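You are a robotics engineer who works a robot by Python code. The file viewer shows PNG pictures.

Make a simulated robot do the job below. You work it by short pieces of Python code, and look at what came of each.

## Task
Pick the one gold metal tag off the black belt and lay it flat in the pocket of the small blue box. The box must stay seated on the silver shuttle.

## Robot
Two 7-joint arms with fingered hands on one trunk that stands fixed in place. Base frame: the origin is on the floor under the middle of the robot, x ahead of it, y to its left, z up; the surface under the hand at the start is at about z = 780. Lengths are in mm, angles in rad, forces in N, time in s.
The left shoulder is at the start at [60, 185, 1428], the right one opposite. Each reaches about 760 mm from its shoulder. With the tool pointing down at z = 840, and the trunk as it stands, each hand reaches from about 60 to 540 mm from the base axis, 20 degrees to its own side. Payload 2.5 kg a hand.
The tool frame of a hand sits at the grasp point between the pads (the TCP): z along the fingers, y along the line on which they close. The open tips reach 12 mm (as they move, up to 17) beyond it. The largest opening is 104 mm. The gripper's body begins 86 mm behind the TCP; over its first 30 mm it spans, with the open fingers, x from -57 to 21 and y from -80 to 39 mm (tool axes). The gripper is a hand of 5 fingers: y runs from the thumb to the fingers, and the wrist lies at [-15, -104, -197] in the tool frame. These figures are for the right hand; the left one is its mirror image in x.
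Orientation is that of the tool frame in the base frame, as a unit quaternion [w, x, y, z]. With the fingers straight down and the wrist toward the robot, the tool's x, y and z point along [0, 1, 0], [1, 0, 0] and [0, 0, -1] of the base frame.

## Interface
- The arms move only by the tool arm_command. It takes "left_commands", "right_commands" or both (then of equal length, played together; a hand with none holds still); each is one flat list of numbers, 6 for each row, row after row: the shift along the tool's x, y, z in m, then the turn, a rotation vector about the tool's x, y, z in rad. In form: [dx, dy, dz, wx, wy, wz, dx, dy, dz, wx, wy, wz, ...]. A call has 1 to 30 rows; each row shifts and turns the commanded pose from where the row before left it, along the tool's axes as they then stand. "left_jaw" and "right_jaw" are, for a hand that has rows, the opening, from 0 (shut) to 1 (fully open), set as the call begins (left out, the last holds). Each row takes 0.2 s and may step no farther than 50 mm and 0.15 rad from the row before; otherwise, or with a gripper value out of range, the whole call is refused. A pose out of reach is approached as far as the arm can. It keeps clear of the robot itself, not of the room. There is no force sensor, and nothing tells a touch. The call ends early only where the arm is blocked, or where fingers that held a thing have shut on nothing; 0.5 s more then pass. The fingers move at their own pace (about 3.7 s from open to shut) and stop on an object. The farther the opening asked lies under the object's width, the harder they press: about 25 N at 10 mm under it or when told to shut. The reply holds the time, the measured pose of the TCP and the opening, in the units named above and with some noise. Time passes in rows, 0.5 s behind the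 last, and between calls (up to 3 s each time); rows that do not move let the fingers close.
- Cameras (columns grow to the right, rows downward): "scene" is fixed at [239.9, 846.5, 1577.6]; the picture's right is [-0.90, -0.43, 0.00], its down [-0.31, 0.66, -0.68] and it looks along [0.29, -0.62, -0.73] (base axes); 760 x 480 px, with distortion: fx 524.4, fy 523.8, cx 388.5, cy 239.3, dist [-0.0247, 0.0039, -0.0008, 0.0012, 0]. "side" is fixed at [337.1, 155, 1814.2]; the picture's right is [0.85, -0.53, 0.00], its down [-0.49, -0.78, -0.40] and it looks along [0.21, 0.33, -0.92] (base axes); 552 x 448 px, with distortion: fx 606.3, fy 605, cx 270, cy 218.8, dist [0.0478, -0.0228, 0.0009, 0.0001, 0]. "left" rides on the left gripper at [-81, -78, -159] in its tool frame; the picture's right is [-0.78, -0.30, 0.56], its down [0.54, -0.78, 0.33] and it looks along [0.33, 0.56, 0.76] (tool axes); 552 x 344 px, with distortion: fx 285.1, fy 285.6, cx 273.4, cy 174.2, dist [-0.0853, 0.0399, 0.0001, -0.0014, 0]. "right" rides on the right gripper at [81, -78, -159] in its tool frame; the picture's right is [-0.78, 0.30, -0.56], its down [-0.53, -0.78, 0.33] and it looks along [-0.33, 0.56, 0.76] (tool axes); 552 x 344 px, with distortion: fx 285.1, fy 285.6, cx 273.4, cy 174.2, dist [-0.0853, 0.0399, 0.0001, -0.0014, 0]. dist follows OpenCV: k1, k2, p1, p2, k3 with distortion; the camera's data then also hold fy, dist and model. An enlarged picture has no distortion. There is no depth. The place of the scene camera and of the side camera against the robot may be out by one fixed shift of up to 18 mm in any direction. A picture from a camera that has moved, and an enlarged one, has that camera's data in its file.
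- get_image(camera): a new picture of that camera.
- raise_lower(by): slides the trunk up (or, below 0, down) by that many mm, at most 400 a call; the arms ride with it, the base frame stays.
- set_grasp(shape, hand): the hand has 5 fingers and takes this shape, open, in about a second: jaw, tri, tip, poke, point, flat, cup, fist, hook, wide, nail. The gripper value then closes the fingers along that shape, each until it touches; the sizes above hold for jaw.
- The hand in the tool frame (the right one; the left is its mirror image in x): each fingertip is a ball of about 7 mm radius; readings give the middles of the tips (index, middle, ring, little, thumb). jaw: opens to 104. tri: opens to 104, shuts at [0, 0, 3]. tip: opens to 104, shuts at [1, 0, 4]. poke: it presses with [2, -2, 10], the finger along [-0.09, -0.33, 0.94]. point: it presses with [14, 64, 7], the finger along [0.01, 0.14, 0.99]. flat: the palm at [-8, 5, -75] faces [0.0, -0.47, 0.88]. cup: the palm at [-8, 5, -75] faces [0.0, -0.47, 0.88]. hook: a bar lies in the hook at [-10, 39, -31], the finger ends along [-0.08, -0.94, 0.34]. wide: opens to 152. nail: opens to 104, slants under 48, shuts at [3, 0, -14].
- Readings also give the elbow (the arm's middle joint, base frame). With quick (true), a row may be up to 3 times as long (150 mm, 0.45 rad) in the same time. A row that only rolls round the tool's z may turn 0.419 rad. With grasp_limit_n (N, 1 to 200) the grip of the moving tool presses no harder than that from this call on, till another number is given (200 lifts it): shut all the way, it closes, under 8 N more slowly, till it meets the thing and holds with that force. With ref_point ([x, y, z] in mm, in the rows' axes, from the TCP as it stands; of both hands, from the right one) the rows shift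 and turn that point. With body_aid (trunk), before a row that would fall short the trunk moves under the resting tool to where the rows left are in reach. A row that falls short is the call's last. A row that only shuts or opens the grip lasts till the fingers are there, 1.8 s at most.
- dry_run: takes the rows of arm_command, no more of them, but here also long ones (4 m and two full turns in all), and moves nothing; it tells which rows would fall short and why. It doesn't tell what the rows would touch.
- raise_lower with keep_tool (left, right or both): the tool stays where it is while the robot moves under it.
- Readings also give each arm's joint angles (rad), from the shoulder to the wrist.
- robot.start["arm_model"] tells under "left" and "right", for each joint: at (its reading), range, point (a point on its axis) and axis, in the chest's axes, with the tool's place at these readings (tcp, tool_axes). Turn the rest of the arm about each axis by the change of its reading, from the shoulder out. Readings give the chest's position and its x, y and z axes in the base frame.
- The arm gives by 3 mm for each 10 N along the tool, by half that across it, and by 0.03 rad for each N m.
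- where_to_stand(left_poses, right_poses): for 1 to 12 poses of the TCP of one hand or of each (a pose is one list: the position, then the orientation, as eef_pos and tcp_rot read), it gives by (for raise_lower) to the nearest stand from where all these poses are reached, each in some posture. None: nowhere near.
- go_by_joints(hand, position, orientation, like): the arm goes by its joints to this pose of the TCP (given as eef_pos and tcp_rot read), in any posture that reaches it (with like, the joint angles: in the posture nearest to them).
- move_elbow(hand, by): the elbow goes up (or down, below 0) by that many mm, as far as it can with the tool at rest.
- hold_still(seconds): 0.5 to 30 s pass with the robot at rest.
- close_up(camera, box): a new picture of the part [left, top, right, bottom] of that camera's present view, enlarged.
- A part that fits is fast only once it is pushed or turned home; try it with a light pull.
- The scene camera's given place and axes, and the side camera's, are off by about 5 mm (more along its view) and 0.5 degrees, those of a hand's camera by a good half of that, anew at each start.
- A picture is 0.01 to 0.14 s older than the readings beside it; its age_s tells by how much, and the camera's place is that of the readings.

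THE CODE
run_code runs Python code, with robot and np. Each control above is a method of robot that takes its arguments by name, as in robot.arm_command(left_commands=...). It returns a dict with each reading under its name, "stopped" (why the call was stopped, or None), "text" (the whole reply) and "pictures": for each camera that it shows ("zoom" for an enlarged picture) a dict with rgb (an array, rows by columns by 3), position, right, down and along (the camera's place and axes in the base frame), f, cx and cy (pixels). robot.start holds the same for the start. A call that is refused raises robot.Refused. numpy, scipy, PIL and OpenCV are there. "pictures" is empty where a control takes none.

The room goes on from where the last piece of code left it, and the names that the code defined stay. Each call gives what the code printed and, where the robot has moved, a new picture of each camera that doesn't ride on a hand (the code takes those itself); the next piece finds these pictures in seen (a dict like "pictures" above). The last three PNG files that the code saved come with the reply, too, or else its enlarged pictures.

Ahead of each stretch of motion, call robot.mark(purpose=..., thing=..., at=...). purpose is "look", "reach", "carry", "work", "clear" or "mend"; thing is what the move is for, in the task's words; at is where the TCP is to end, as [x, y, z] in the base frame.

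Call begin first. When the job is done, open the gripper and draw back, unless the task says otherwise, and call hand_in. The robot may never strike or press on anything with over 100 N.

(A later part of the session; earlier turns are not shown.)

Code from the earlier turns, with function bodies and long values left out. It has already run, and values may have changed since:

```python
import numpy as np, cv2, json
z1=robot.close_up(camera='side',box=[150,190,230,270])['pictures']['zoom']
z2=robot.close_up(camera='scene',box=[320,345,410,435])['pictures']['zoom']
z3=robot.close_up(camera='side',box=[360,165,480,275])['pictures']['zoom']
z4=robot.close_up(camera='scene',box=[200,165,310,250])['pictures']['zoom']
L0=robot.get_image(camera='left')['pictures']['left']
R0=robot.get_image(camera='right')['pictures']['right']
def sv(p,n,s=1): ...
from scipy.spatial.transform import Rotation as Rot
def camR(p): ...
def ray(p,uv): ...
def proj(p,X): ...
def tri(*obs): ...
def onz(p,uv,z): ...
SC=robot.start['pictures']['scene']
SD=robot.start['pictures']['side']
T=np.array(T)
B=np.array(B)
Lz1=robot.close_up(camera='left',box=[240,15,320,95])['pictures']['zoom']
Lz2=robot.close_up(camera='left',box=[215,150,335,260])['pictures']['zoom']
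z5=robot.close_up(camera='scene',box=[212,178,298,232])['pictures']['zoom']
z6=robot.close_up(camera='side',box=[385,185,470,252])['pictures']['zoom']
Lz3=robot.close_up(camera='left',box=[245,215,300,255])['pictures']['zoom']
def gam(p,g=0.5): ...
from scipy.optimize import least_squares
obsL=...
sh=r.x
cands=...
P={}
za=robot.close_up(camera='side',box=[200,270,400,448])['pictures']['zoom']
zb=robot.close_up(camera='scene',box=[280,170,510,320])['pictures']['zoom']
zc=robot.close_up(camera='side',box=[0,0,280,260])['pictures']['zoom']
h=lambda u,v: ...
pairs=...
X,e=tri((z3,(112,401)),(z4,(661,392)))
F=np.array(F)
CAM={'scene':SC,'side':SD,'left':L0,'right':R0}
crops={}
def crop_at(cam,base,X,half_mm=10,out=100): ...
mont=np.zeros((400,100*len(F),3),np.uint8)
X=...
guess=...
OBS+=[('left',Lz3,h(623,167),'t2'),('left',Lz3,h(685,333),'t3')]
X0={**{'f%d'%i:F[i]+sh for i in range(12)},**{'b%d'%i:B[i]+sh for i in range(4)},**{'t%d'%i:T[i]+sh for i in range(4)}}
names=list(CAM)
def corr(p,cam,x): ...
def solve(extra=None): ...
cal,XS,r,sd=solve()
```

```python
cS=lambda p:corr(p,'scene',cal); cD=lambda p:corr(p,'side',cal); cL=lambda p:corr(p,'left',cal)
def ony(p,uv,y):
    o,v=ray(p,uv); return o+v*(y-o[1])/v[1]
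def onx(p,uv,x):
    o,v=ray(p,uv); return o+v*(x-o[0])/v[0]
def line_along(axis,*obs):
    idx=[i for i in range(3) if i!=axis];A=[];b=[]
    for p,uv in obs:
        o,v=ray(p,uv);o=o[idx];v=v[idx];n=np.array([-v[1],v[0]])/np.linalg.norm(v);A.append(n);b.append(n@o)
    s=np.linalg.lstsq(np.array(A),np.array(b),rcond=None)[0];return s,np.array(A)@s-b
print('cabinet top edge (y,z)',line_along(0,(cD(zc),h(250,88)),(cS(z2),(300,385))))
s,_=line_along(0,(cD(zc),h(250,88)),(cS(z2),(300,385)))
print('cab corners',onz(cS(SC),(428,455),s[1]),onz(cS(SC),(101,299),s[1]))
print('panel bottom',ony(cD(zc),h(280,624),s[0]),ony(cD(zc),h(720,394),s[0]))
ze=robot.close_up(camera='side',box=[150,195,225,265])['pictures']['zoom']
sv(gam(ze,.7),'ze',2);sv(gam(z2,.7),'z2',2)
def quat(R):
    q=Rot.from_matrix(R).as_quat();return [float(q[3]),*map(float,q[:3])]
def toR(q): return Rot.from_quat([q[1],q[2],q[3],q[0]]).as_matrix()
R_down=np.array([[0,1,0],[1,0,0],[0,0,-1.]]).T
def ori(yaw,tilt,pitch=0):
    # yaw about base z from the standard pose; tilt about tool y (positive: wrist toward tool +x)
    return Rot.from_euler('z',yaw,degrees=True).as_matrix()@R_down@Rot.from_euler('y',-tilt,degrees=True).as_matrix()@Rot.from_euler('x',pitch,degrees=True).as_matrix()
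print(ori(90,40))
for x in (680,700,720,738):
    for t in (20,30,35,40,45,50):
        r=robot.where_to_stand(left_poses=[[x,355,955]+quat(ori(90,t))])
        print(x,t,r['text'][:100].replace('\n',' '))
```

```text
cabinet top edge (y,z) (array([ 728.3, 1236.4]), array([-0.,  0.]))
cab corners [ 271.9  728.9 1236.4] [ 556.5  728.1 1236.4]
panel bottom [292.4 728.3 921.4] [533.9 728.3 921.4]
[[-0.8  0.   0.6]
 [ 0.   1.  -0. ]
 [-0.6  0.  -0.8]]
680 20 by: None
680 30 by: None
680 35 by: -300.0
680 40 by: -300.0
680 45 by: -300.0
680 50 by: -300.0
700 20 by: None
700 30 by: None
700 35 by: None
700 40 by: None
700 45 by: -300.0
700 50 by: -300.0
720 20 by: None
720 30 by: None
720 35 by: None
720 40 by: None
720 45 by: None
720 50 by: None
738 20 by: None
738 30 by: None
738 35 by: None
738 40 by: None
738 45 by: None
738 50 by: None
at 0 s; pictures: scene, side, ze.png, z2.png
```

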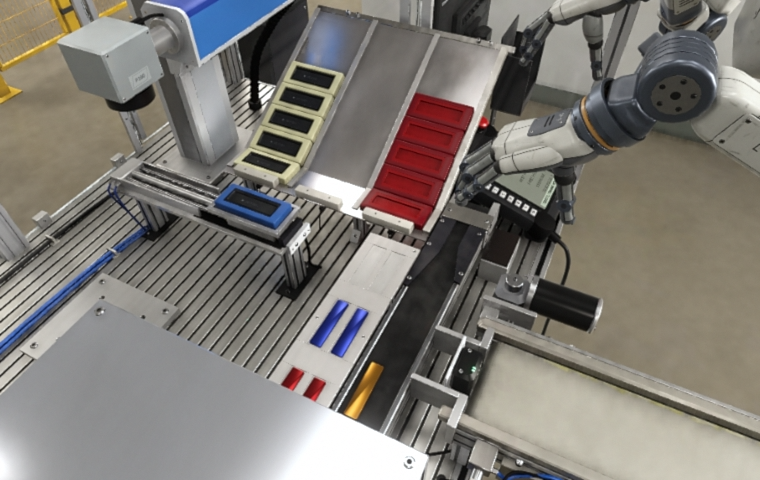

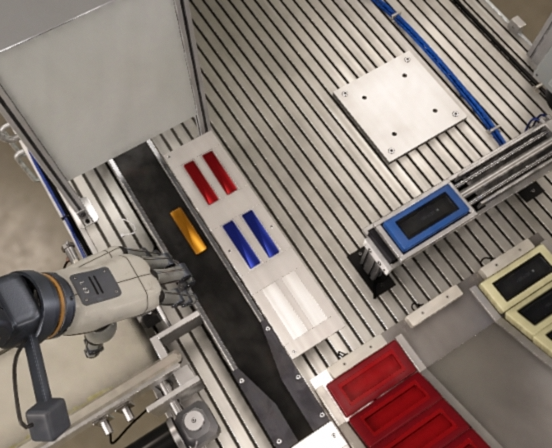

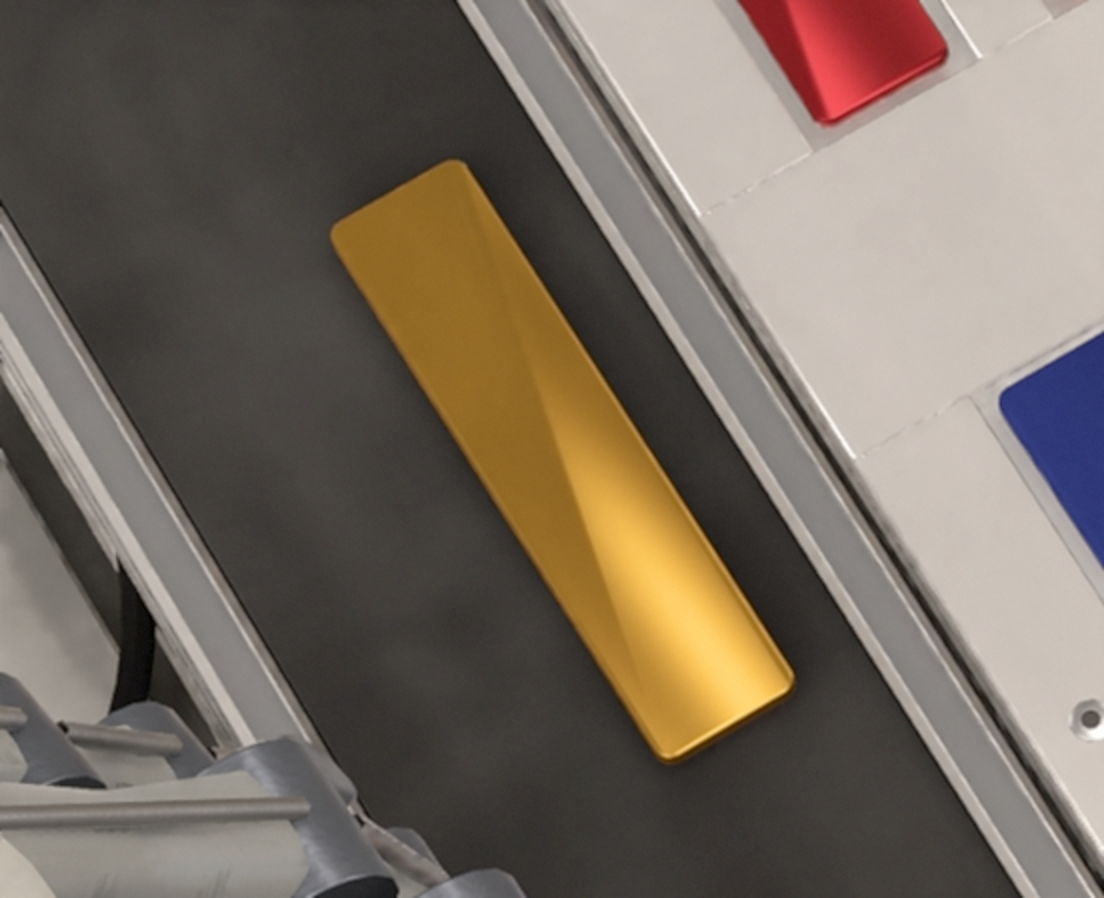

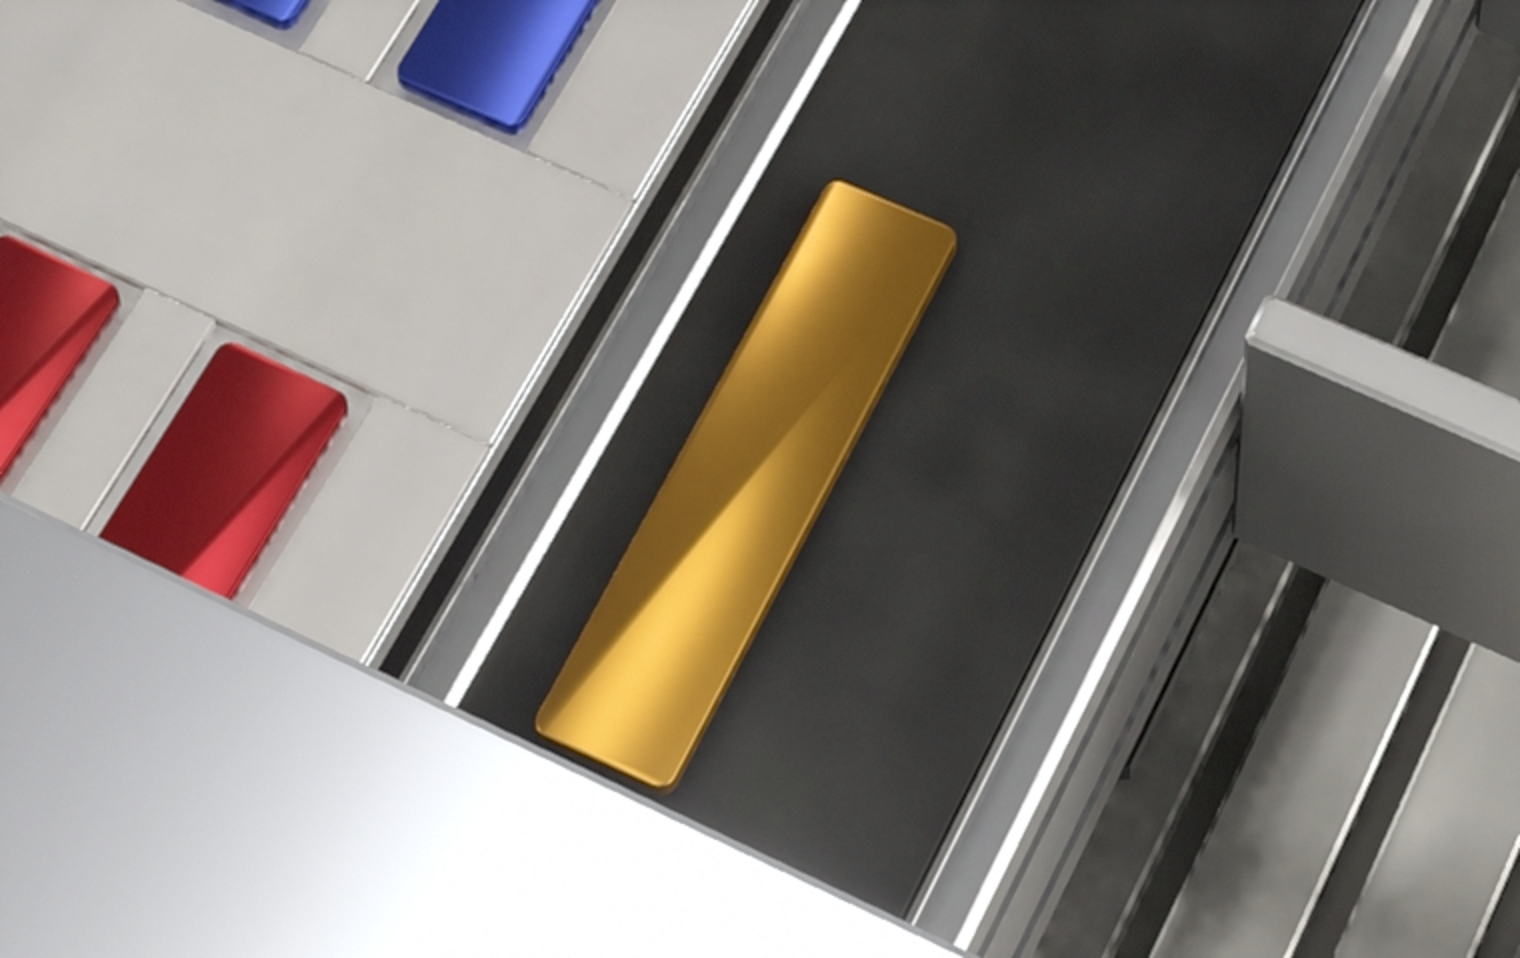

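```python
AM=robot.start['arm_model']
def fk(hand,q):
    m=AM[hand];R=np.eye(3);t=np.zeros(3);pts=[]
    for i in range(7):
        p=np.array(m['point'][i]);a=np.array(m['axis'][i]);a=a/np.linalg.norm(a)
        pts.append(R@p+t)
        Ri=Rot.from_rotvec(a*(q[i]-m['at'][i])).as_matrix()
        t=t+R@(p-Ri@p);R=R@Ri
    return R@np.array(m['tcp'])+t,R@np.array(m['tool_axes']).T,np.array(pts)
for e in (0.035,0.1,0.2,0.3,0.4,0.5,0.6,0.7,0.8,1.0):
    q=np.array(AM['left']['at']);q[3]=e;_,_,pts=fk('left',q);print(e,np.linalg.norm(pts[5]-pts[1]))
def ik(hand,pos,R,cz,q0,w=1.0):
    m=AM[hand];lo,hi=np.array(m['range']).T;q0=np.clip(q0,lo+1e-4,hi-1e-4)
    def f(q):
        p,Rq,_=fk(hand,q)
        return np.r_[p+[0,0,cz]-pos,200*Rot.from_matrix(R.T@Rq).as_rotvec(),w*(q-q0)]
    r=least_squares(f,q0,bounds=(lo,hi));return r.x,np.linalg.norm(r.fun[:6])
def row(p0,R0,p1,R1):
    return list(R0.T@(np.array(p1)-p0)/1000)+list(Rot.from_matrix(R0.T@R1).as_rotvec())
pL=np.array(robot.start['left_eef_pos']);RL=toR(robot.start['left_tcp_rot'])
for t in (30,45):
    R1=ori(90,t);z=1428-197*np.cos(np.radians(t))+15*np.sin(np.radians(t))
    ps=[np.array([x,355,z]) for x in range(650,780,5)]
    rows=row(pL,RL,ps[0],R1)
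    for a,b in zip(ps,ps[1:]):rows+=row(a,R1,b,R1)
    r=robot.dry_run(left_commands=[float(v) for v in rows]);print(t,r['text'])
print('rail inner top',line_along(1,(cD(ze),h(720,398)),(cS(z2),h(650,345))))
print('rail inner edge',line_along(1,(cD(ze),h(708,398)),(cS(z2),h(665,345))))
print('plate corner',tri((cD(ze),h(857,455)),(cS(z2),h(632,198))))
```

```text
0.035 530.7096425684966
0.1 531.4279990120185
0.2 531.4374889229098
0.3 530.1191252439106
0.4 527.4762066691104
0.5 523.5153461829933
0.6 518.2464547307567
0.7 511.68271675949137
0.8 503.840557709709
1.0 484.4026326040024
30 left hand would fall short: row 12, 13, 14, 15, 16, 17, 18, 19, 20, 21, 22, 23, 24, 25, 26 (row 12: the arm is stretched; short by 5.0 mm and 0.0 rad; no clear posture reaches the last pose from here; with body_aid the robot looks for a place from which the rows are in reach)
left fingertips at the last pose, as now bent (base frame): [[781.0, 413.0, 1266.0], [767.0, 414.0, 1256.0], [750.0, 415.0, 1251.0], [728.0, 412.0, 1260.0], [776.0, 296.0, 1263.0]]
45 left hand would fall short: row 20, 21, 22, 23, 24, 25, 26 (row 20: joint 4 at its end (1 is at the shoulder); short by 8.0 mm and 0.0 rad; no clear posture reaches the last pose from here; with body_aid the robot looks for a place from which the rows are in reach)
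left fingertips at the last pose, as now bent (base frame): [[780.0, 413.0, 1302.0], [769.0, 414.0, 1289.0], [754.0, 415.0, 1280.0], [730.0, 412.0, 1283.0], [775.0, 296.0, 1298.0]]
rail inner top (array([440. , 893.1]), array([-0., -0.]))
rail inner edge (array([439.1, 890.1]), array([-0., -0.]))
plate corner (array([449.4, 531.9, 904.3]), [0.1, 0.1])
at 0 s; pictures: scene, side
```

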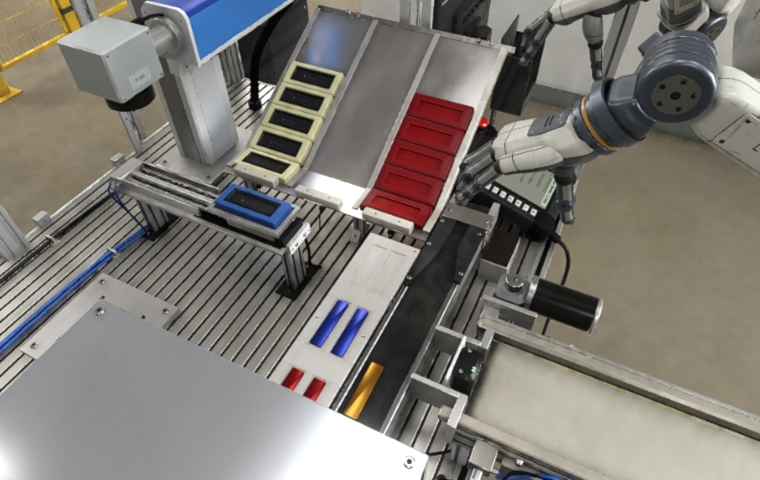

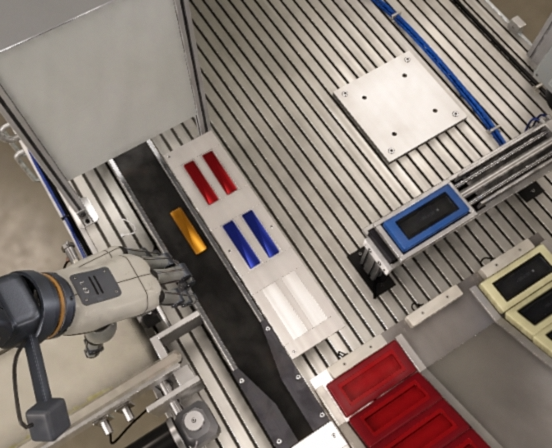

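```python
robot.mark(purpose='reach',thing='gold metal tag',at=[418,540,895])
st=robot.set_grasp(shape='nail',hand='left');print(st['text'])
a=robot.close_up(camera='scene',box=[440,110,620,240])['pictures']['zoom']
b=robot.close_up(camera='left',box=[160,100,380,344])['pictures']['zoom']
c=robot.close_up(camera='side',box=[60,225,215,375])['pictures']['zoom']
sv(gam(a,.7),'a',2);sv(gam(b,.7),'b',2);sv(gam(c,.7),'c',2)
```

```text
clock: 0.9
left_eef_pos: [295.0, 381.2, 1153.3]
left_tcp_rot: [0.0, 0.707, 0.707, -0.001]
left_width: 103.4
left_shape: nail
left_fingertips: [[0.5, 57.5, 3.1], [9.3, -2.9, -43.0], [25.4, -6.9, -49.9], [35.6, -9.8, -55.0], [0.4, -58.8, 1.8]]
left_joint angles: [-0.646, 0.67, 0.859, 2.267, 1.047, -1.325, -0.058]
left_elbow: [-52.4, 364.1, 1259.5]
right_eef_pos: [322.3, 28.8, 1146.9]
right_tcp_rot: [0.0, 0.707, 0.707, 0.0]
right_width: 103.8
right_shape: jaw
right_fingertips: [[5.9, 57.8, 3.2], [-10.3, 58.2, 3.9], [-27.9, 59.2, 0.0], [-42.5, 57.0, -19.0], [-0.7, -59.5, 1.5]]
right_joint angles: [0.283, -0.002, -0.998, 2.231, -0.337, -2.007, 0.82]
right_elbow: [142.9, -166.8, 1173.9]
trunk travel left (down, up): [-823.0, 117.0]
chest position: [0.9, 0.7, 1427.7]
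chest axes: [[1.0, 0.0, 0.0], [0.0, 1.0, 0.0], [0.0, 0.0, 1.0]]
at 1 s; pictures: scene, side, a.png, b.png, c.png
```

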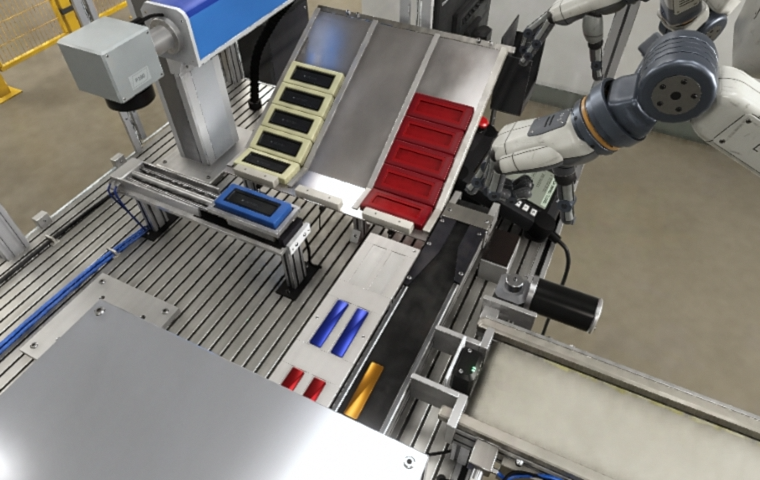

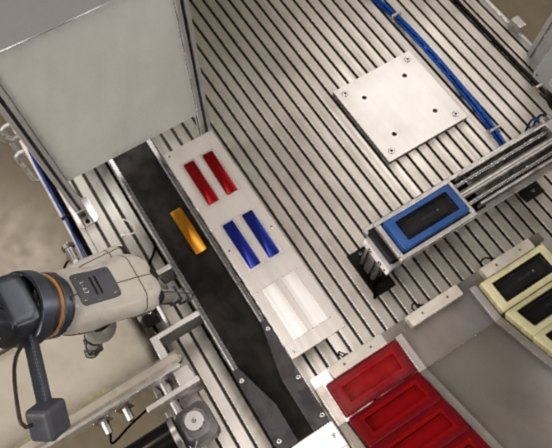

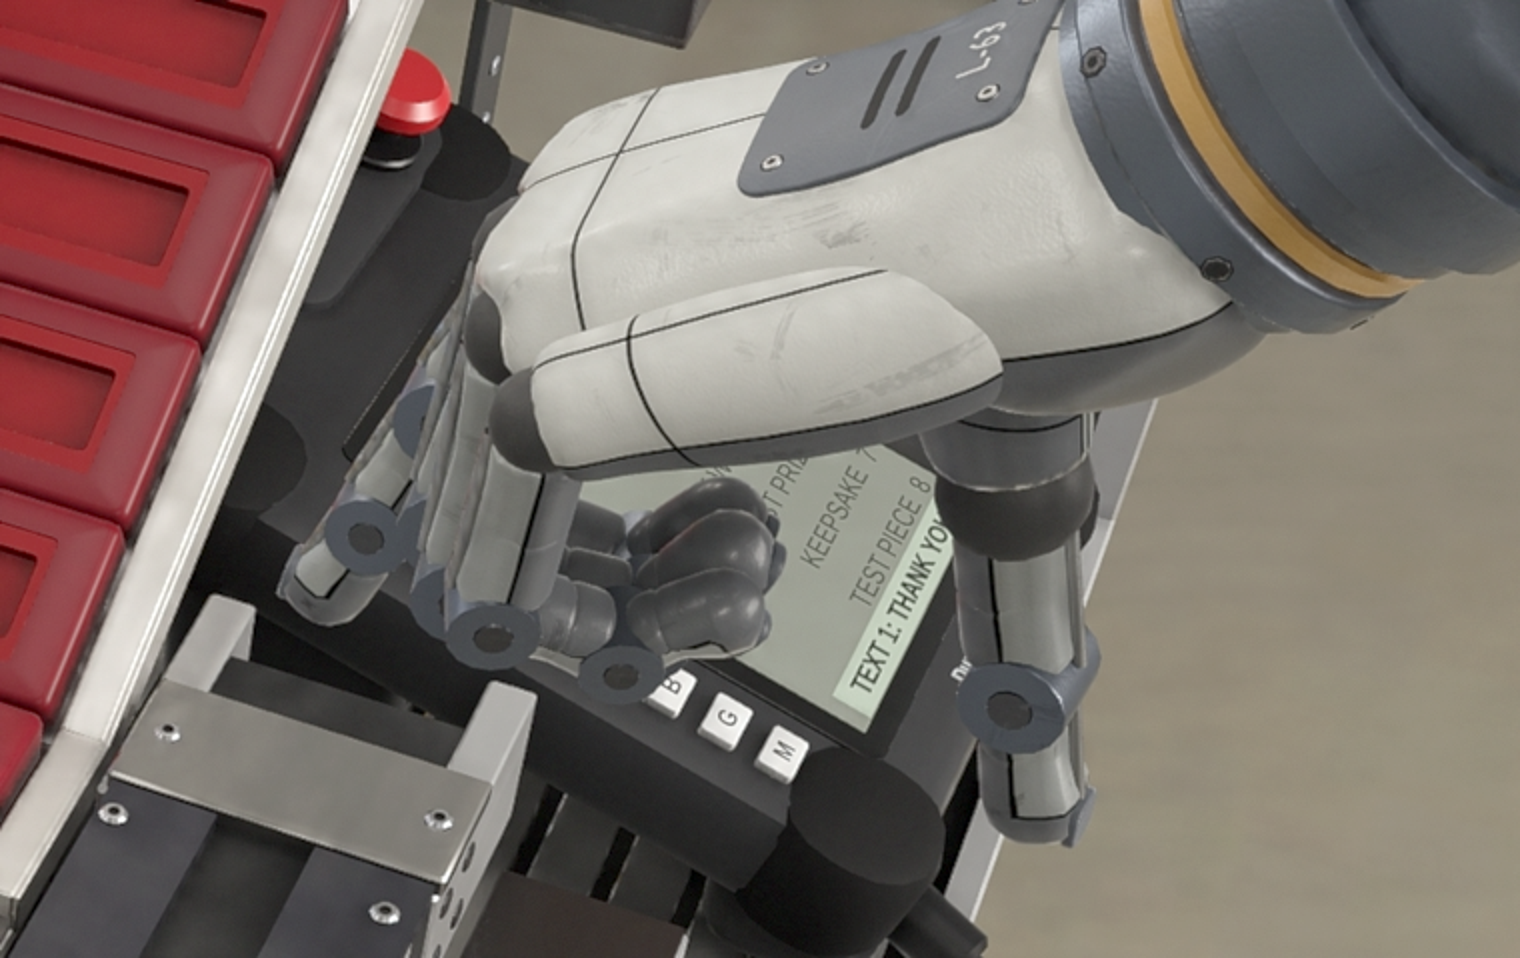

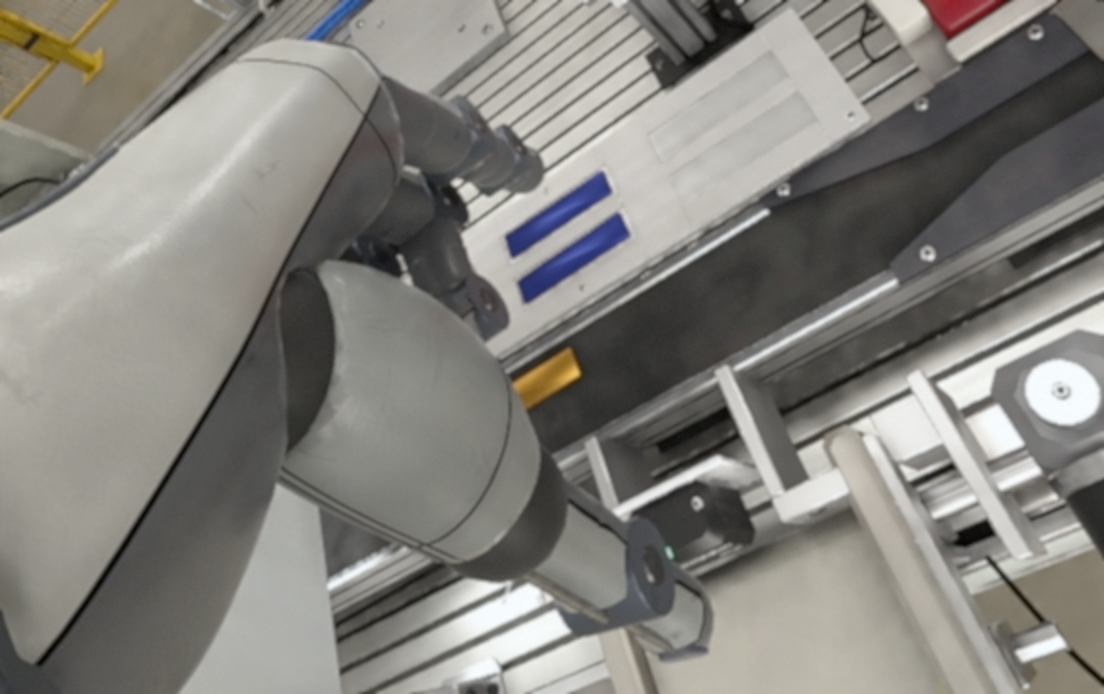

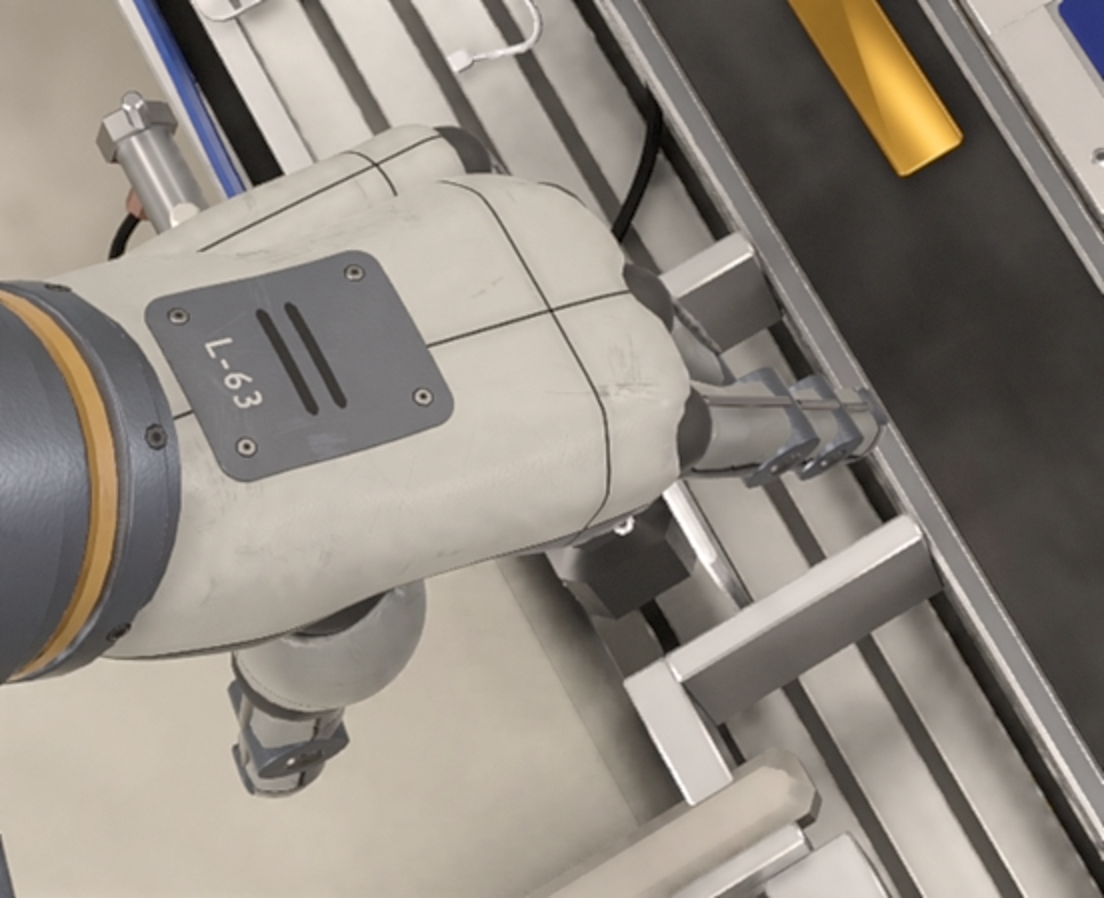

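```python
def pose(st,hand='left'): return np.array(st[hand+'_eef_pos'],float),toR(st[hand+'_tcp_rot'])
p,R=pose(st)
for n,uv,x in [('little PIP',(493,637),52),('little DIP',(620,676),47),('little tip',(735,610),36),('ring tip',(740,540),25.4),('ring PIP',(452,598),36),('thumb tip',(1030,805),0),('thumb IP',(1010,707),10),('index DIP',(365,537),9),('index tip',(330,592),0)]:
    X=ony(cS(a),h(*uv),p[1]+x);print(n,R.T@(X-p))
for n,uv,x in [('mid DIP',(486,303),1),('mid PIP',(452,203),2),('thumb IP',(652,565),-10),('index tip',(520,172),0),('thumb tip',(680,622),0)]:
    X=ony(cL(b),h(*uv),p[1]+x);print(n,R.T@(X-p))
print('bracket',tri((cD(c),h(738,235)),(cS(z2),h(1248,340))))
d=robot.close_up(camera='scene',box=[380,0,760,240])['pictures']['zoom'];sv(gam(d,.7),'d',2)
e=robot.close_up(camera='scene',box=[400,220,760,480])['pictures']['zoom'];sv(gam(e,.7),'e',2)
f=robot.close_up(camera='right',box=[205,265,305,344])['pictures']['zoom'];sv(gam(f,.6),'f',2)
```

```text
little PIP [ 51.9  21.2 -46.7]
little DIP [ 46.9   2.9 -42.1]
little tip [ 35.9  -9.4 -50.8]
ring tip [ 25.3  -6.5 -54.7]
ring PIP [ 35.9  31.2 -37.4]
thumb tip [  0.  -56.9   0.9]
thumb IP [ 10.  -49.5 -25.7]
index DIP [  9.   51.9 -20.6]
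index tip [ 0.  58.3  0.7]
mid DIP [  1.    8.1 -30.1]
mid PIP [  2.   36.5 -30.8]
thumb IP [-10.  -51.2 -18.2]
index tip [ 0.  62.5  5.2]
thumb tip [  0.  -59.    5.3]
bracket (array([364.1, 516.7, 907.4]), [0.5, 0.5])
at 1 s; pictures: d.png, e.png, f.png
```

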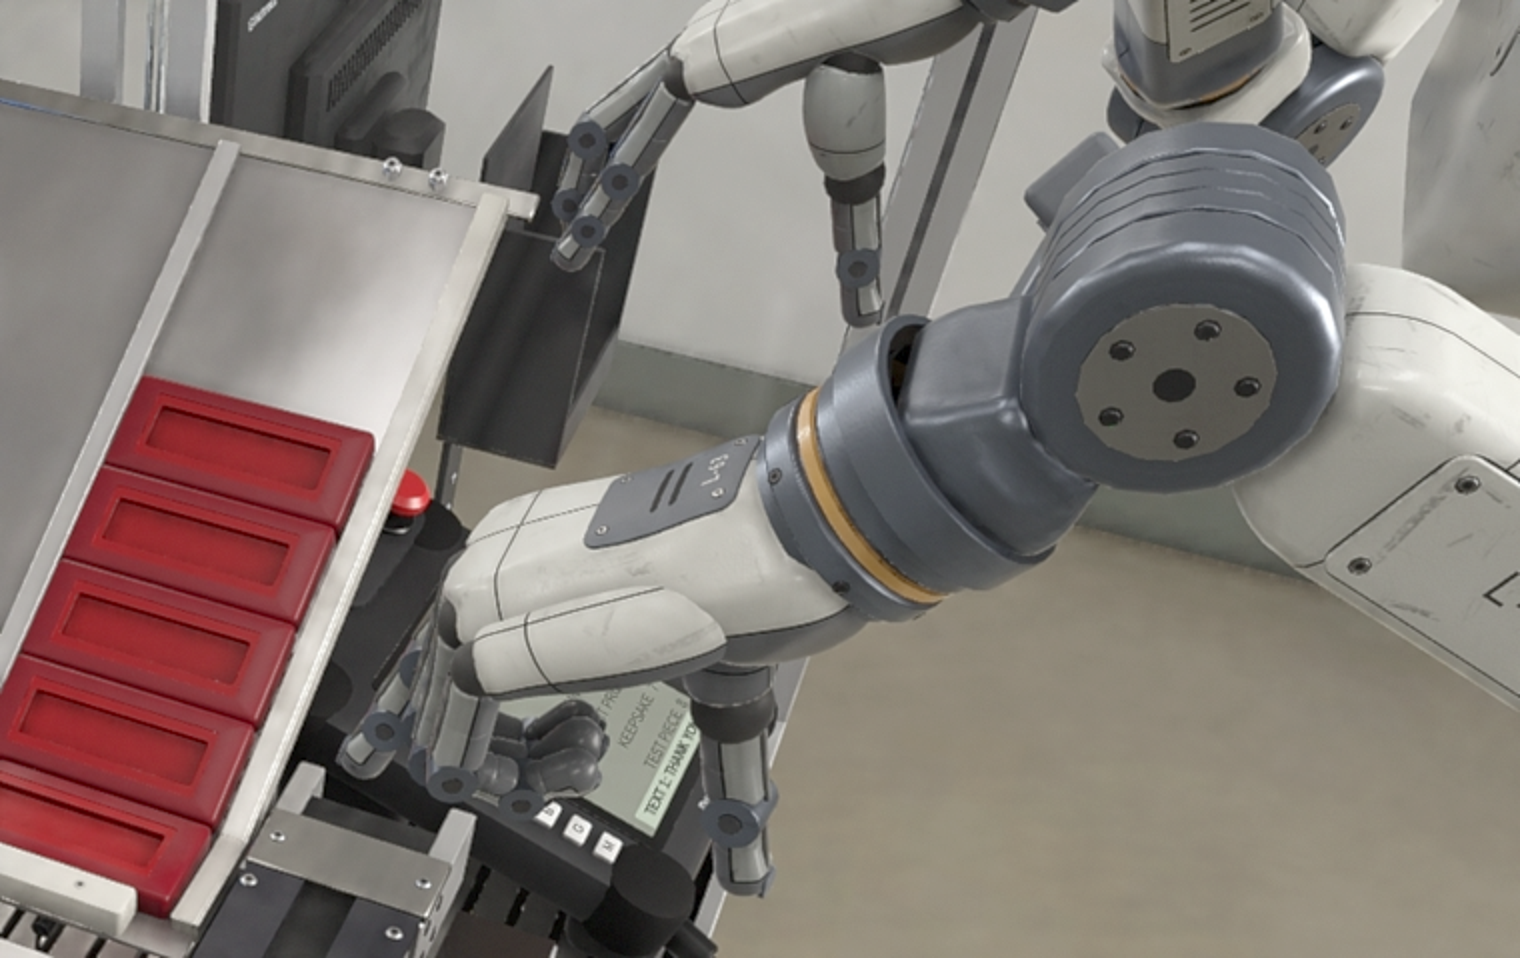

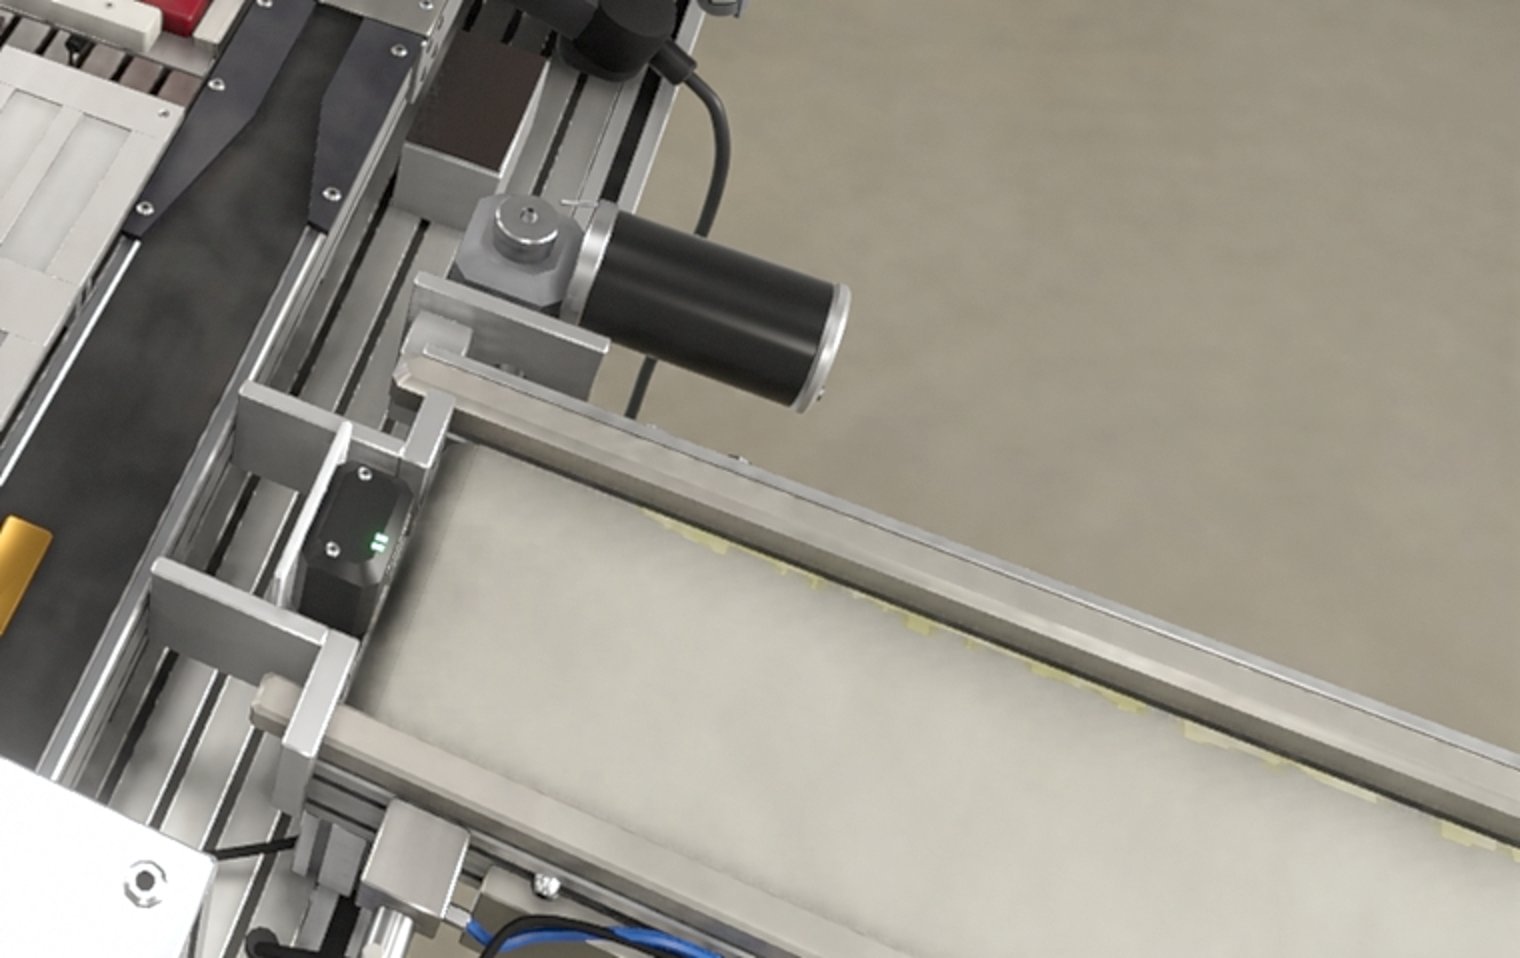

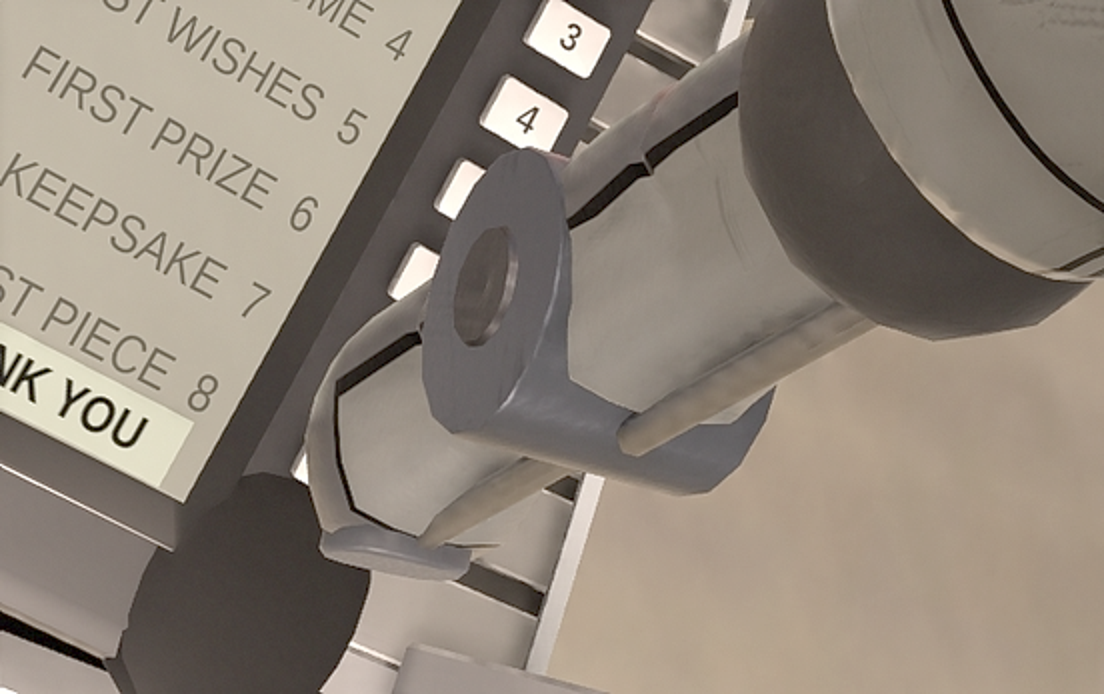

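```python
def ortho(p,x0,x1,y0,y1,z,s=8):
    xs=np.arange(x0,x1,1/s);ys=np.arange(y1,y0,-1/s);Xg,Yg=np.meshgrid(xs,ys)
    Pw=np.stack([Xg,Yg,np.full_like(Xg,z)],-1).reshape(-1,3)
    if 'dist' in p: uv=proj(p,Pw)
    else:
        Xc=(Pw-p['position'])@camR(p).T;uv=Xc[:,:2]/Xc[:,2:]*p['f']+[p['cx'],p['cy']]
    uv=uv.reshape(*Xg.shape,2).astype(np.float32)
    return cv2.remap(p['rgb'],uv[...,0],uv[...,1],cv2.INTER_CUBIC)
import matplotlib; matplotlib.use('Agg'); import matplotlib.pyplot as plt
fig,ax=plt.subplots(3,2,figsize=(16,11))
for i,pp in enumerate((cL(Lz3),cS(z2),cD(ze))):
    o=ortho(pp,400,455,505,610,895.2,10).astype(float)
    ax[i,0].plot(np.arange(400,455,.1),o[800:880].mean(0));ax[i,0].set_xticks(range(400,456,2));ax[i,0].grid()
    pr=o[:,150:220].mean(1);ys=np.arange(610,505,-.1)
    ax[i,1].plot(ys[-150:],pr[-150:]);ax[i,1].plot(ys[:170]-70,pr[:170]);ax[i,1].set_xticks(range(506,541,2));ax[i,1].grid()
    d=np.array([418,520,895])-pp['position'];print(d[:2]/-d[2]*10)
plt.tight_layout();plt.savefig('prof.png',dpi=90)
fig,ax=plt.subplots(2,1,figsize=(16,13))
for i,pp in enumerate((cS(z5),cD(z6))):
    o=ortho(pp,670,805,322,388,955.6,10)
    ax[i].imshow((np.clip(o/255.*2,0,1))**.6,extent=[670,805,322,388]);ax[i].set_xticks(range(670,806,5));ax[i].set_yticks(range(325,388,5))
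plt.tight_layout();plt.savefig('box.png',dpi=90)
print('shuttle rim',tri((cD(z3),(193,385)),(cS(z4),(632,238))),'stopper',tri((cD(z3),(66,267)),(cS(z4),(537,428))))
```

```text
Traceback (most recent call last):
  File "code12", line 10, in <module>
    import matplotlib; matplotlib.use('Agg'); import matplotlib.pyplot as plt
    ^^^^^^^^^^^^^^^^^
ModuleNotFoundError: No module named 'matplotlib'
at 1 s; pictures: none, as the robot has not moved
```

```python
def ogrid(p,x0,x1,y0,y1,z,s=8,g=.6,gain=1.,step=5):
    o=(255*np.clip(ortho(p,x0,x1,y0,y1,z,s)/255.*gain,0,1)**g).astype(np.uint8).copy()
    for x in range(int(np.ceil(x0/step)*step),int(x1),step):
        cv2.putText(o,str(x),(int((x-x0)*s)-12,12),0,.4,(0,255,0),1)
        for y in range(int(np.ceil(y0/step)*step),int(y1),step):
            cv2.circle(o,(int((x-x0)*s),int((y1-y)*s)),1,(0,255,0),-1)
    for y in range(int(np.ceil(y0/step)*step),int(y1),step):
        cv2.putText(o,str(y),(0,int((y1-y)*s)+4),0,.4,(0,255,0),1)
    return o
ims=[]
for pp in (cL(Lz3),cS(z2),cD(ze)):
    ims.append(ogrid(pp,403,433,506,536,895.2,16,.8))
    d=np.array([418,520,895])-pp['position'];print(d[:2]/-d[2]*10)
sv(np.hstack(ims),'tagend')
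sv(np.vstack([ogrid(pp,670,805,322,388,955.6,9,.6,2) for pp in (cS(z5),cD(z6))]),'box')
print('shuttle rim',tri((cD(z3),(193,385)),(cS(z4),(632,238))),'stopper',tri((cD(z3),(66,267)),(cS(z4),(537,428))))
```

```text
[4.8 5.2]
[ 2.6 -4.9]
[0.9 3.8]
shuttle rim (array([662.9, 321.9, 945.4]), [0.8, 0.8]) stopper (array([656.6, 389.9, 928.2]), [0.4, 0.4])
at 1 s; pictures: tagend.png, box.png
```

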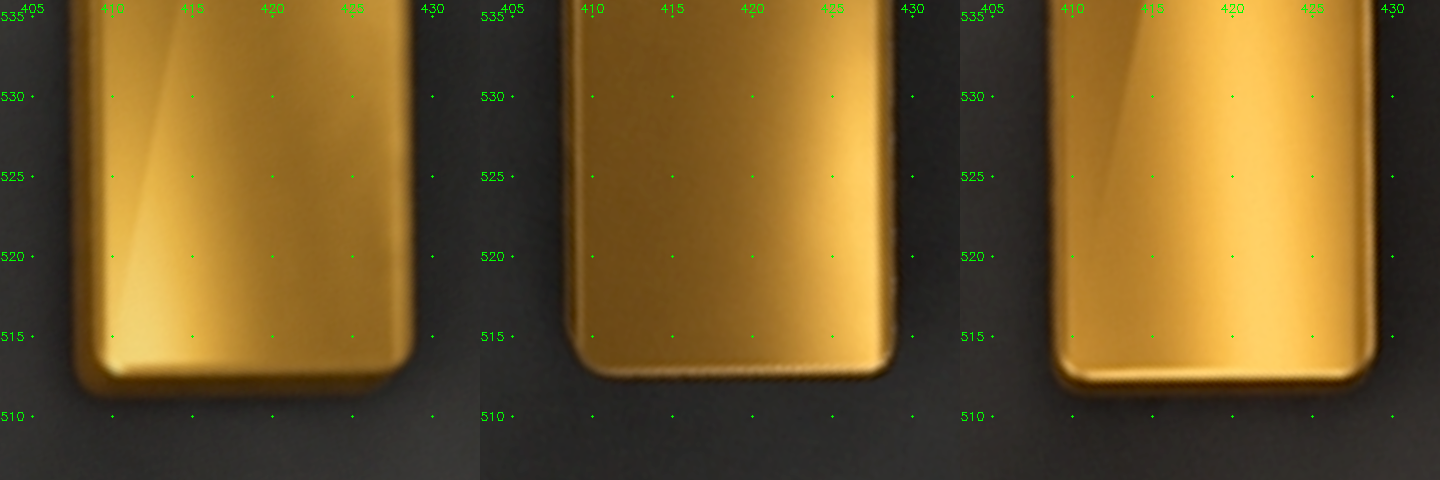

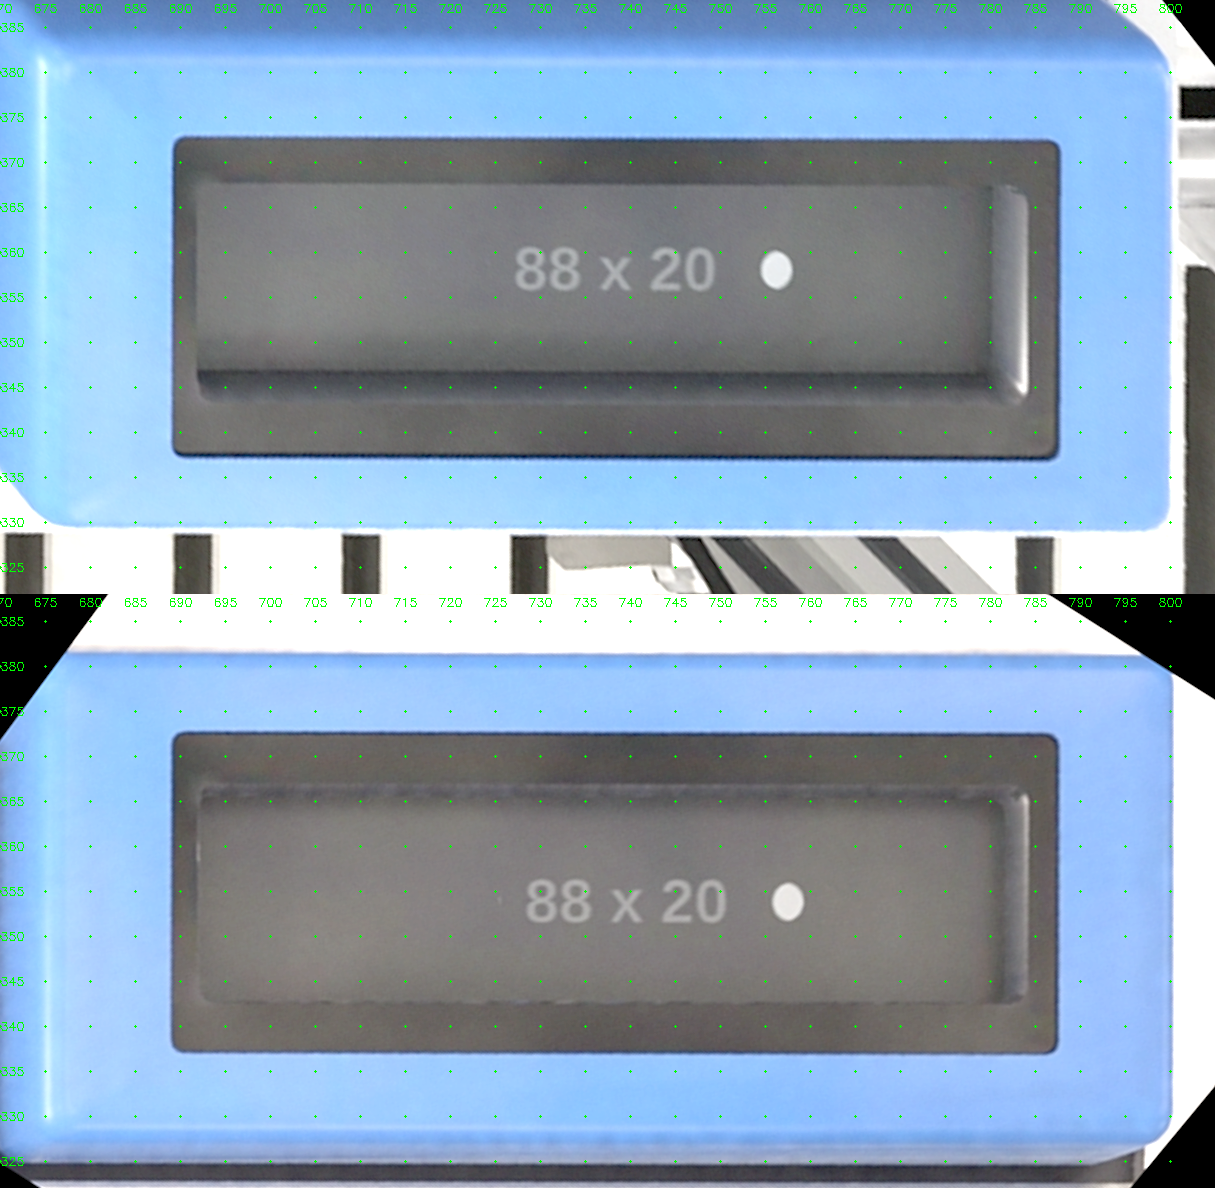

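```python
np.set_printoptions(precision=2)
from scipy.spatial.transform import Slerp
def rows_from(p0,R0,poses):
    out=[]
    for p1,R1 in poses:
        out+=row(p0,R0,p1,R1);p0,R0=np.array(p1,float),R1
    return [float(v) for v in out]
def ease(n):
    v=np.minimum(1,np.minimum(np.arange(1,n+1),np.arange(n,0,-1))/3.);return np.cumsum(v)/v.sum()
def chk(rows):
    r=np.array(rows).reshape(-1,6);return len(r),np.linalg.norm(r[:,:3],axis=1).max()*1000,np.linalg.norm(r[:,3:],axis=1).max()
W=np.array([15,-104,-197.]);N=np.array([-3,0,-7.])
dz=333
pL,RL=pose(st);pR,RR=pose(st,'right')
Rg=ori(180.5,26);pg=np.array([418.8,530,892+60+dz])-Rg@N
print('wrist',pg+Rg@W,np.linalg.norm(pg+Rg@W-[60,185,1428]))
w0=pL+RL@W;w1=pg+Rg@W
PL=[]
for s in ease(25):
    Rs=ori(180.5*s,26*s);PL.append((pL+(pg-pL)*s,Rs))
q=np.array(st['left_joint angles'])
for i,(pp,Rs) in enumerate(PL):
    q,e=ik('left',pp,Rs,1428,q)
    if i%3==0:print(i,pp,pp+Rs@W,q,round(e,2))
rl=rows_from(pL,RL,PL);print(chk(rl))
print(robot.dry_run(left_commands=rl)['text'])
Rp=ori(90,35);pp=np.array([708,355,956+dz])-Rp@N
print(robot.dry_run(left_commands=rows_from(pL,RL,PL+[(pg-[0,0,60],Rg),(pg+[0,0,30],Rg),(pp+[-10,0,30],Rp),(pp,Rp)]))['text'])
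cR=lambda p:corr(p,'right',cal)
print('estop',tri((cS(SC),(484,122)),(cR(R0),h(563,424))))
print('chute top',tri((cS(SC),(317,7)),(cR(R0),h(785,100))), onx(cS(SC),(504,50),460))
print('motor',tri((cS(SC),(514,279)),(cL(L0),h(897,477))))
for pt,pitch in [((300,-60,1330),40),((280,-100,1330),30),((320,-50,1350),50),((320,-100,1330),45),((322,0,1330),45)]:
    Rr=ori(0,0,-pitch)
    print(pt,pitch,Rr[:,2],ik('right',np.array(pt),Rr,1428,np.array(st['right_joint angles'])))
    print(robot.dry_run(right_commands=rows_from(pR,RR,[(pt,Rr)]))['text'].split('\n')[0])
```

```text
wrist [ 523.66  431.44 1447.88] 525.465036349536
0 [ 296.79  383.36 1155.1 ] [ 192.16  394.89 1352.  ] [-0.64  0.67  0.86  2.27  1.02 -1.34 -0.01] 0.0
3 [ 311.15  400.66 1169.49] [ 205.17  383.53 1365.25] [-0.52  0.69  0.81  2.3   0.81 -1.46  0.39] 0.0
6 [ 327.29  420.11 1185.67] [ 228.53  369.93 1379.52] [-0.36  0.73  0.7   2.29  0.58 -1.65  0.81] 0.0
9 [ 343.44  439.57 1201.86] [ 262.19  357.9  1393.11] [-0.15  0.79  0.53  2.24  0.38 -1.88  1.18] 0.0
12 [ 359.59  459.03 1218.04] [ 306.53  350.88 1406.03] [-0.    1.07  0.24  2.1   0.46 -2.01  1.78] 0.01
15 [ 375.74  478.49 1234.23] [ 360.55  353.02 1418.29] [ 0.83  1.37 -0.77  1.88  0.82 -2.01  2.42] 0.05
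18 [ 391.88  497.94 1250.42] [ 421.34  368.46 1429.91] [ 1.77  1.22 -1.82  1.56  1.1  -2.01  2.8 ] 0.01
21 [ 408.03  517.4  1266.6 ] [ 484.01  400.36 1440.9 ] [ 1.87  0.96 -2.07  1.07  1.34 -2.01  2.99] 0.0
24 [ 418.8   530.37 1277.39] [ 523.66  431.44 1447.88] [ 1.76  0.67 -2.21  0.44  1.51 -2.01  2.9 ] 0.01
(25, np.float64(10.007288047870166), np.float64(0.13838189278692709))
every row is in reach
left fingertips at the last pose, as now bent (base frame): [[361.0, 531.0, 1275.0], [422.0, 503.0, 1312.0], [426.0, 486.0, 1311.0], [428.0, 473.0, 1312.0], [478.0, 532.0, 1276.0]]
every row is in reach
left fingertips at the last pose, as now bent (base frame): [[711.0, 413.0, 1280.0], [678.0, 352.0, 1312.0], [661.0, 348.0, 1308.0], [648.0, 346.0, 1307.0], [711.0, 296.0, 1280.0]]
estop (array([463.77, -93.34, 925.85]), [1.7, 1.7])
chute top (array([ 904.42, -162.57, 1065.31]), [1.9, 1.9]) [ 460.   -156.66 1060.28]
motor (array([282.81, 290.3 , 915.14]), [0.6, 0.6])
(300, -60, 1330) 40 [ 0.64  0.   -0.77] (array([ 0.29, -0.21, -1.38,  2.51, -1.42, -2.01,  0.31]), np.float64(58.459120801279575))
right hand would fall short: row 1 (row 1: the arm would meet the robot's body; short by 155.0 mm and 0.524 rad; the last pose is in reach with the trunk moved by -350.0 mm; with body_aid the robot looks for a place from which the rows are in reach)
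(280, -100, 1330) 30 [ 0.5   0.   -0.87] (array([ 0.17, -0.4 , -1.26,  2.51, -1.53, -2.01,  0.03]), np.float64(84.9616741152835))
right hand would fall short: row 1 (row 1: the arm would meet the robot's body; short by 207.0 mm and 0.471 rad; the last pose is in reach with the trunk moved by -200.0 mm; with body_aid the robot looks for a place from which the rows are in reach)
(320, -50, 1350) 50 [ 0.77  0.   -0.64] (array([ 0.43, -0.05, -1.44,  2.51, -1.37, -1.96,  0.52]), np.float64(48.739013391092776))
right hand would fall short: row 1 (row 1: joint 4, 6 at its end (1 is at the shoulder); short by 133.0 mm and 0.541 rad; the last pose is in reach with the trunk moved by -350.0 mm; with body_aid the robot looks for a place from which the rows are in reach)
(320, -100, 1330) 45 [ 0.71  0.   -0.71] (array([ 0.16,  0.03, -1.29,  2.51, -1.44, -1.75,  0.55]), np.float64(78.71245905568765))
right hand would fall short: row 1 (row 1: joint 4, 6 at its end (1 is at the shoulder); short by 151.0 mm and 0.524 rad; the last pose is in reach with the trunk moved by -300.0 mm; with body_aid the robot looks for a place from which the rows are in reach)
(322, 0, 1330) 45 [ 0.71  0.   -0.71] (array([ 0.45, -0.09, -1.41,  2.51, -1.18, -2.01,  0.55]), np.float64(15.354323639211959))
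right hand would fall short: row 1 (row 1: the arm would meet the robot's body; short by 65.0 mm and 0.279 rad; the last pose is in reach with the trunk moved by -150.0 mm; with body_aid the robot looks for a place from which the rows are in reach)
at 1 s; pictures: scene, side
```

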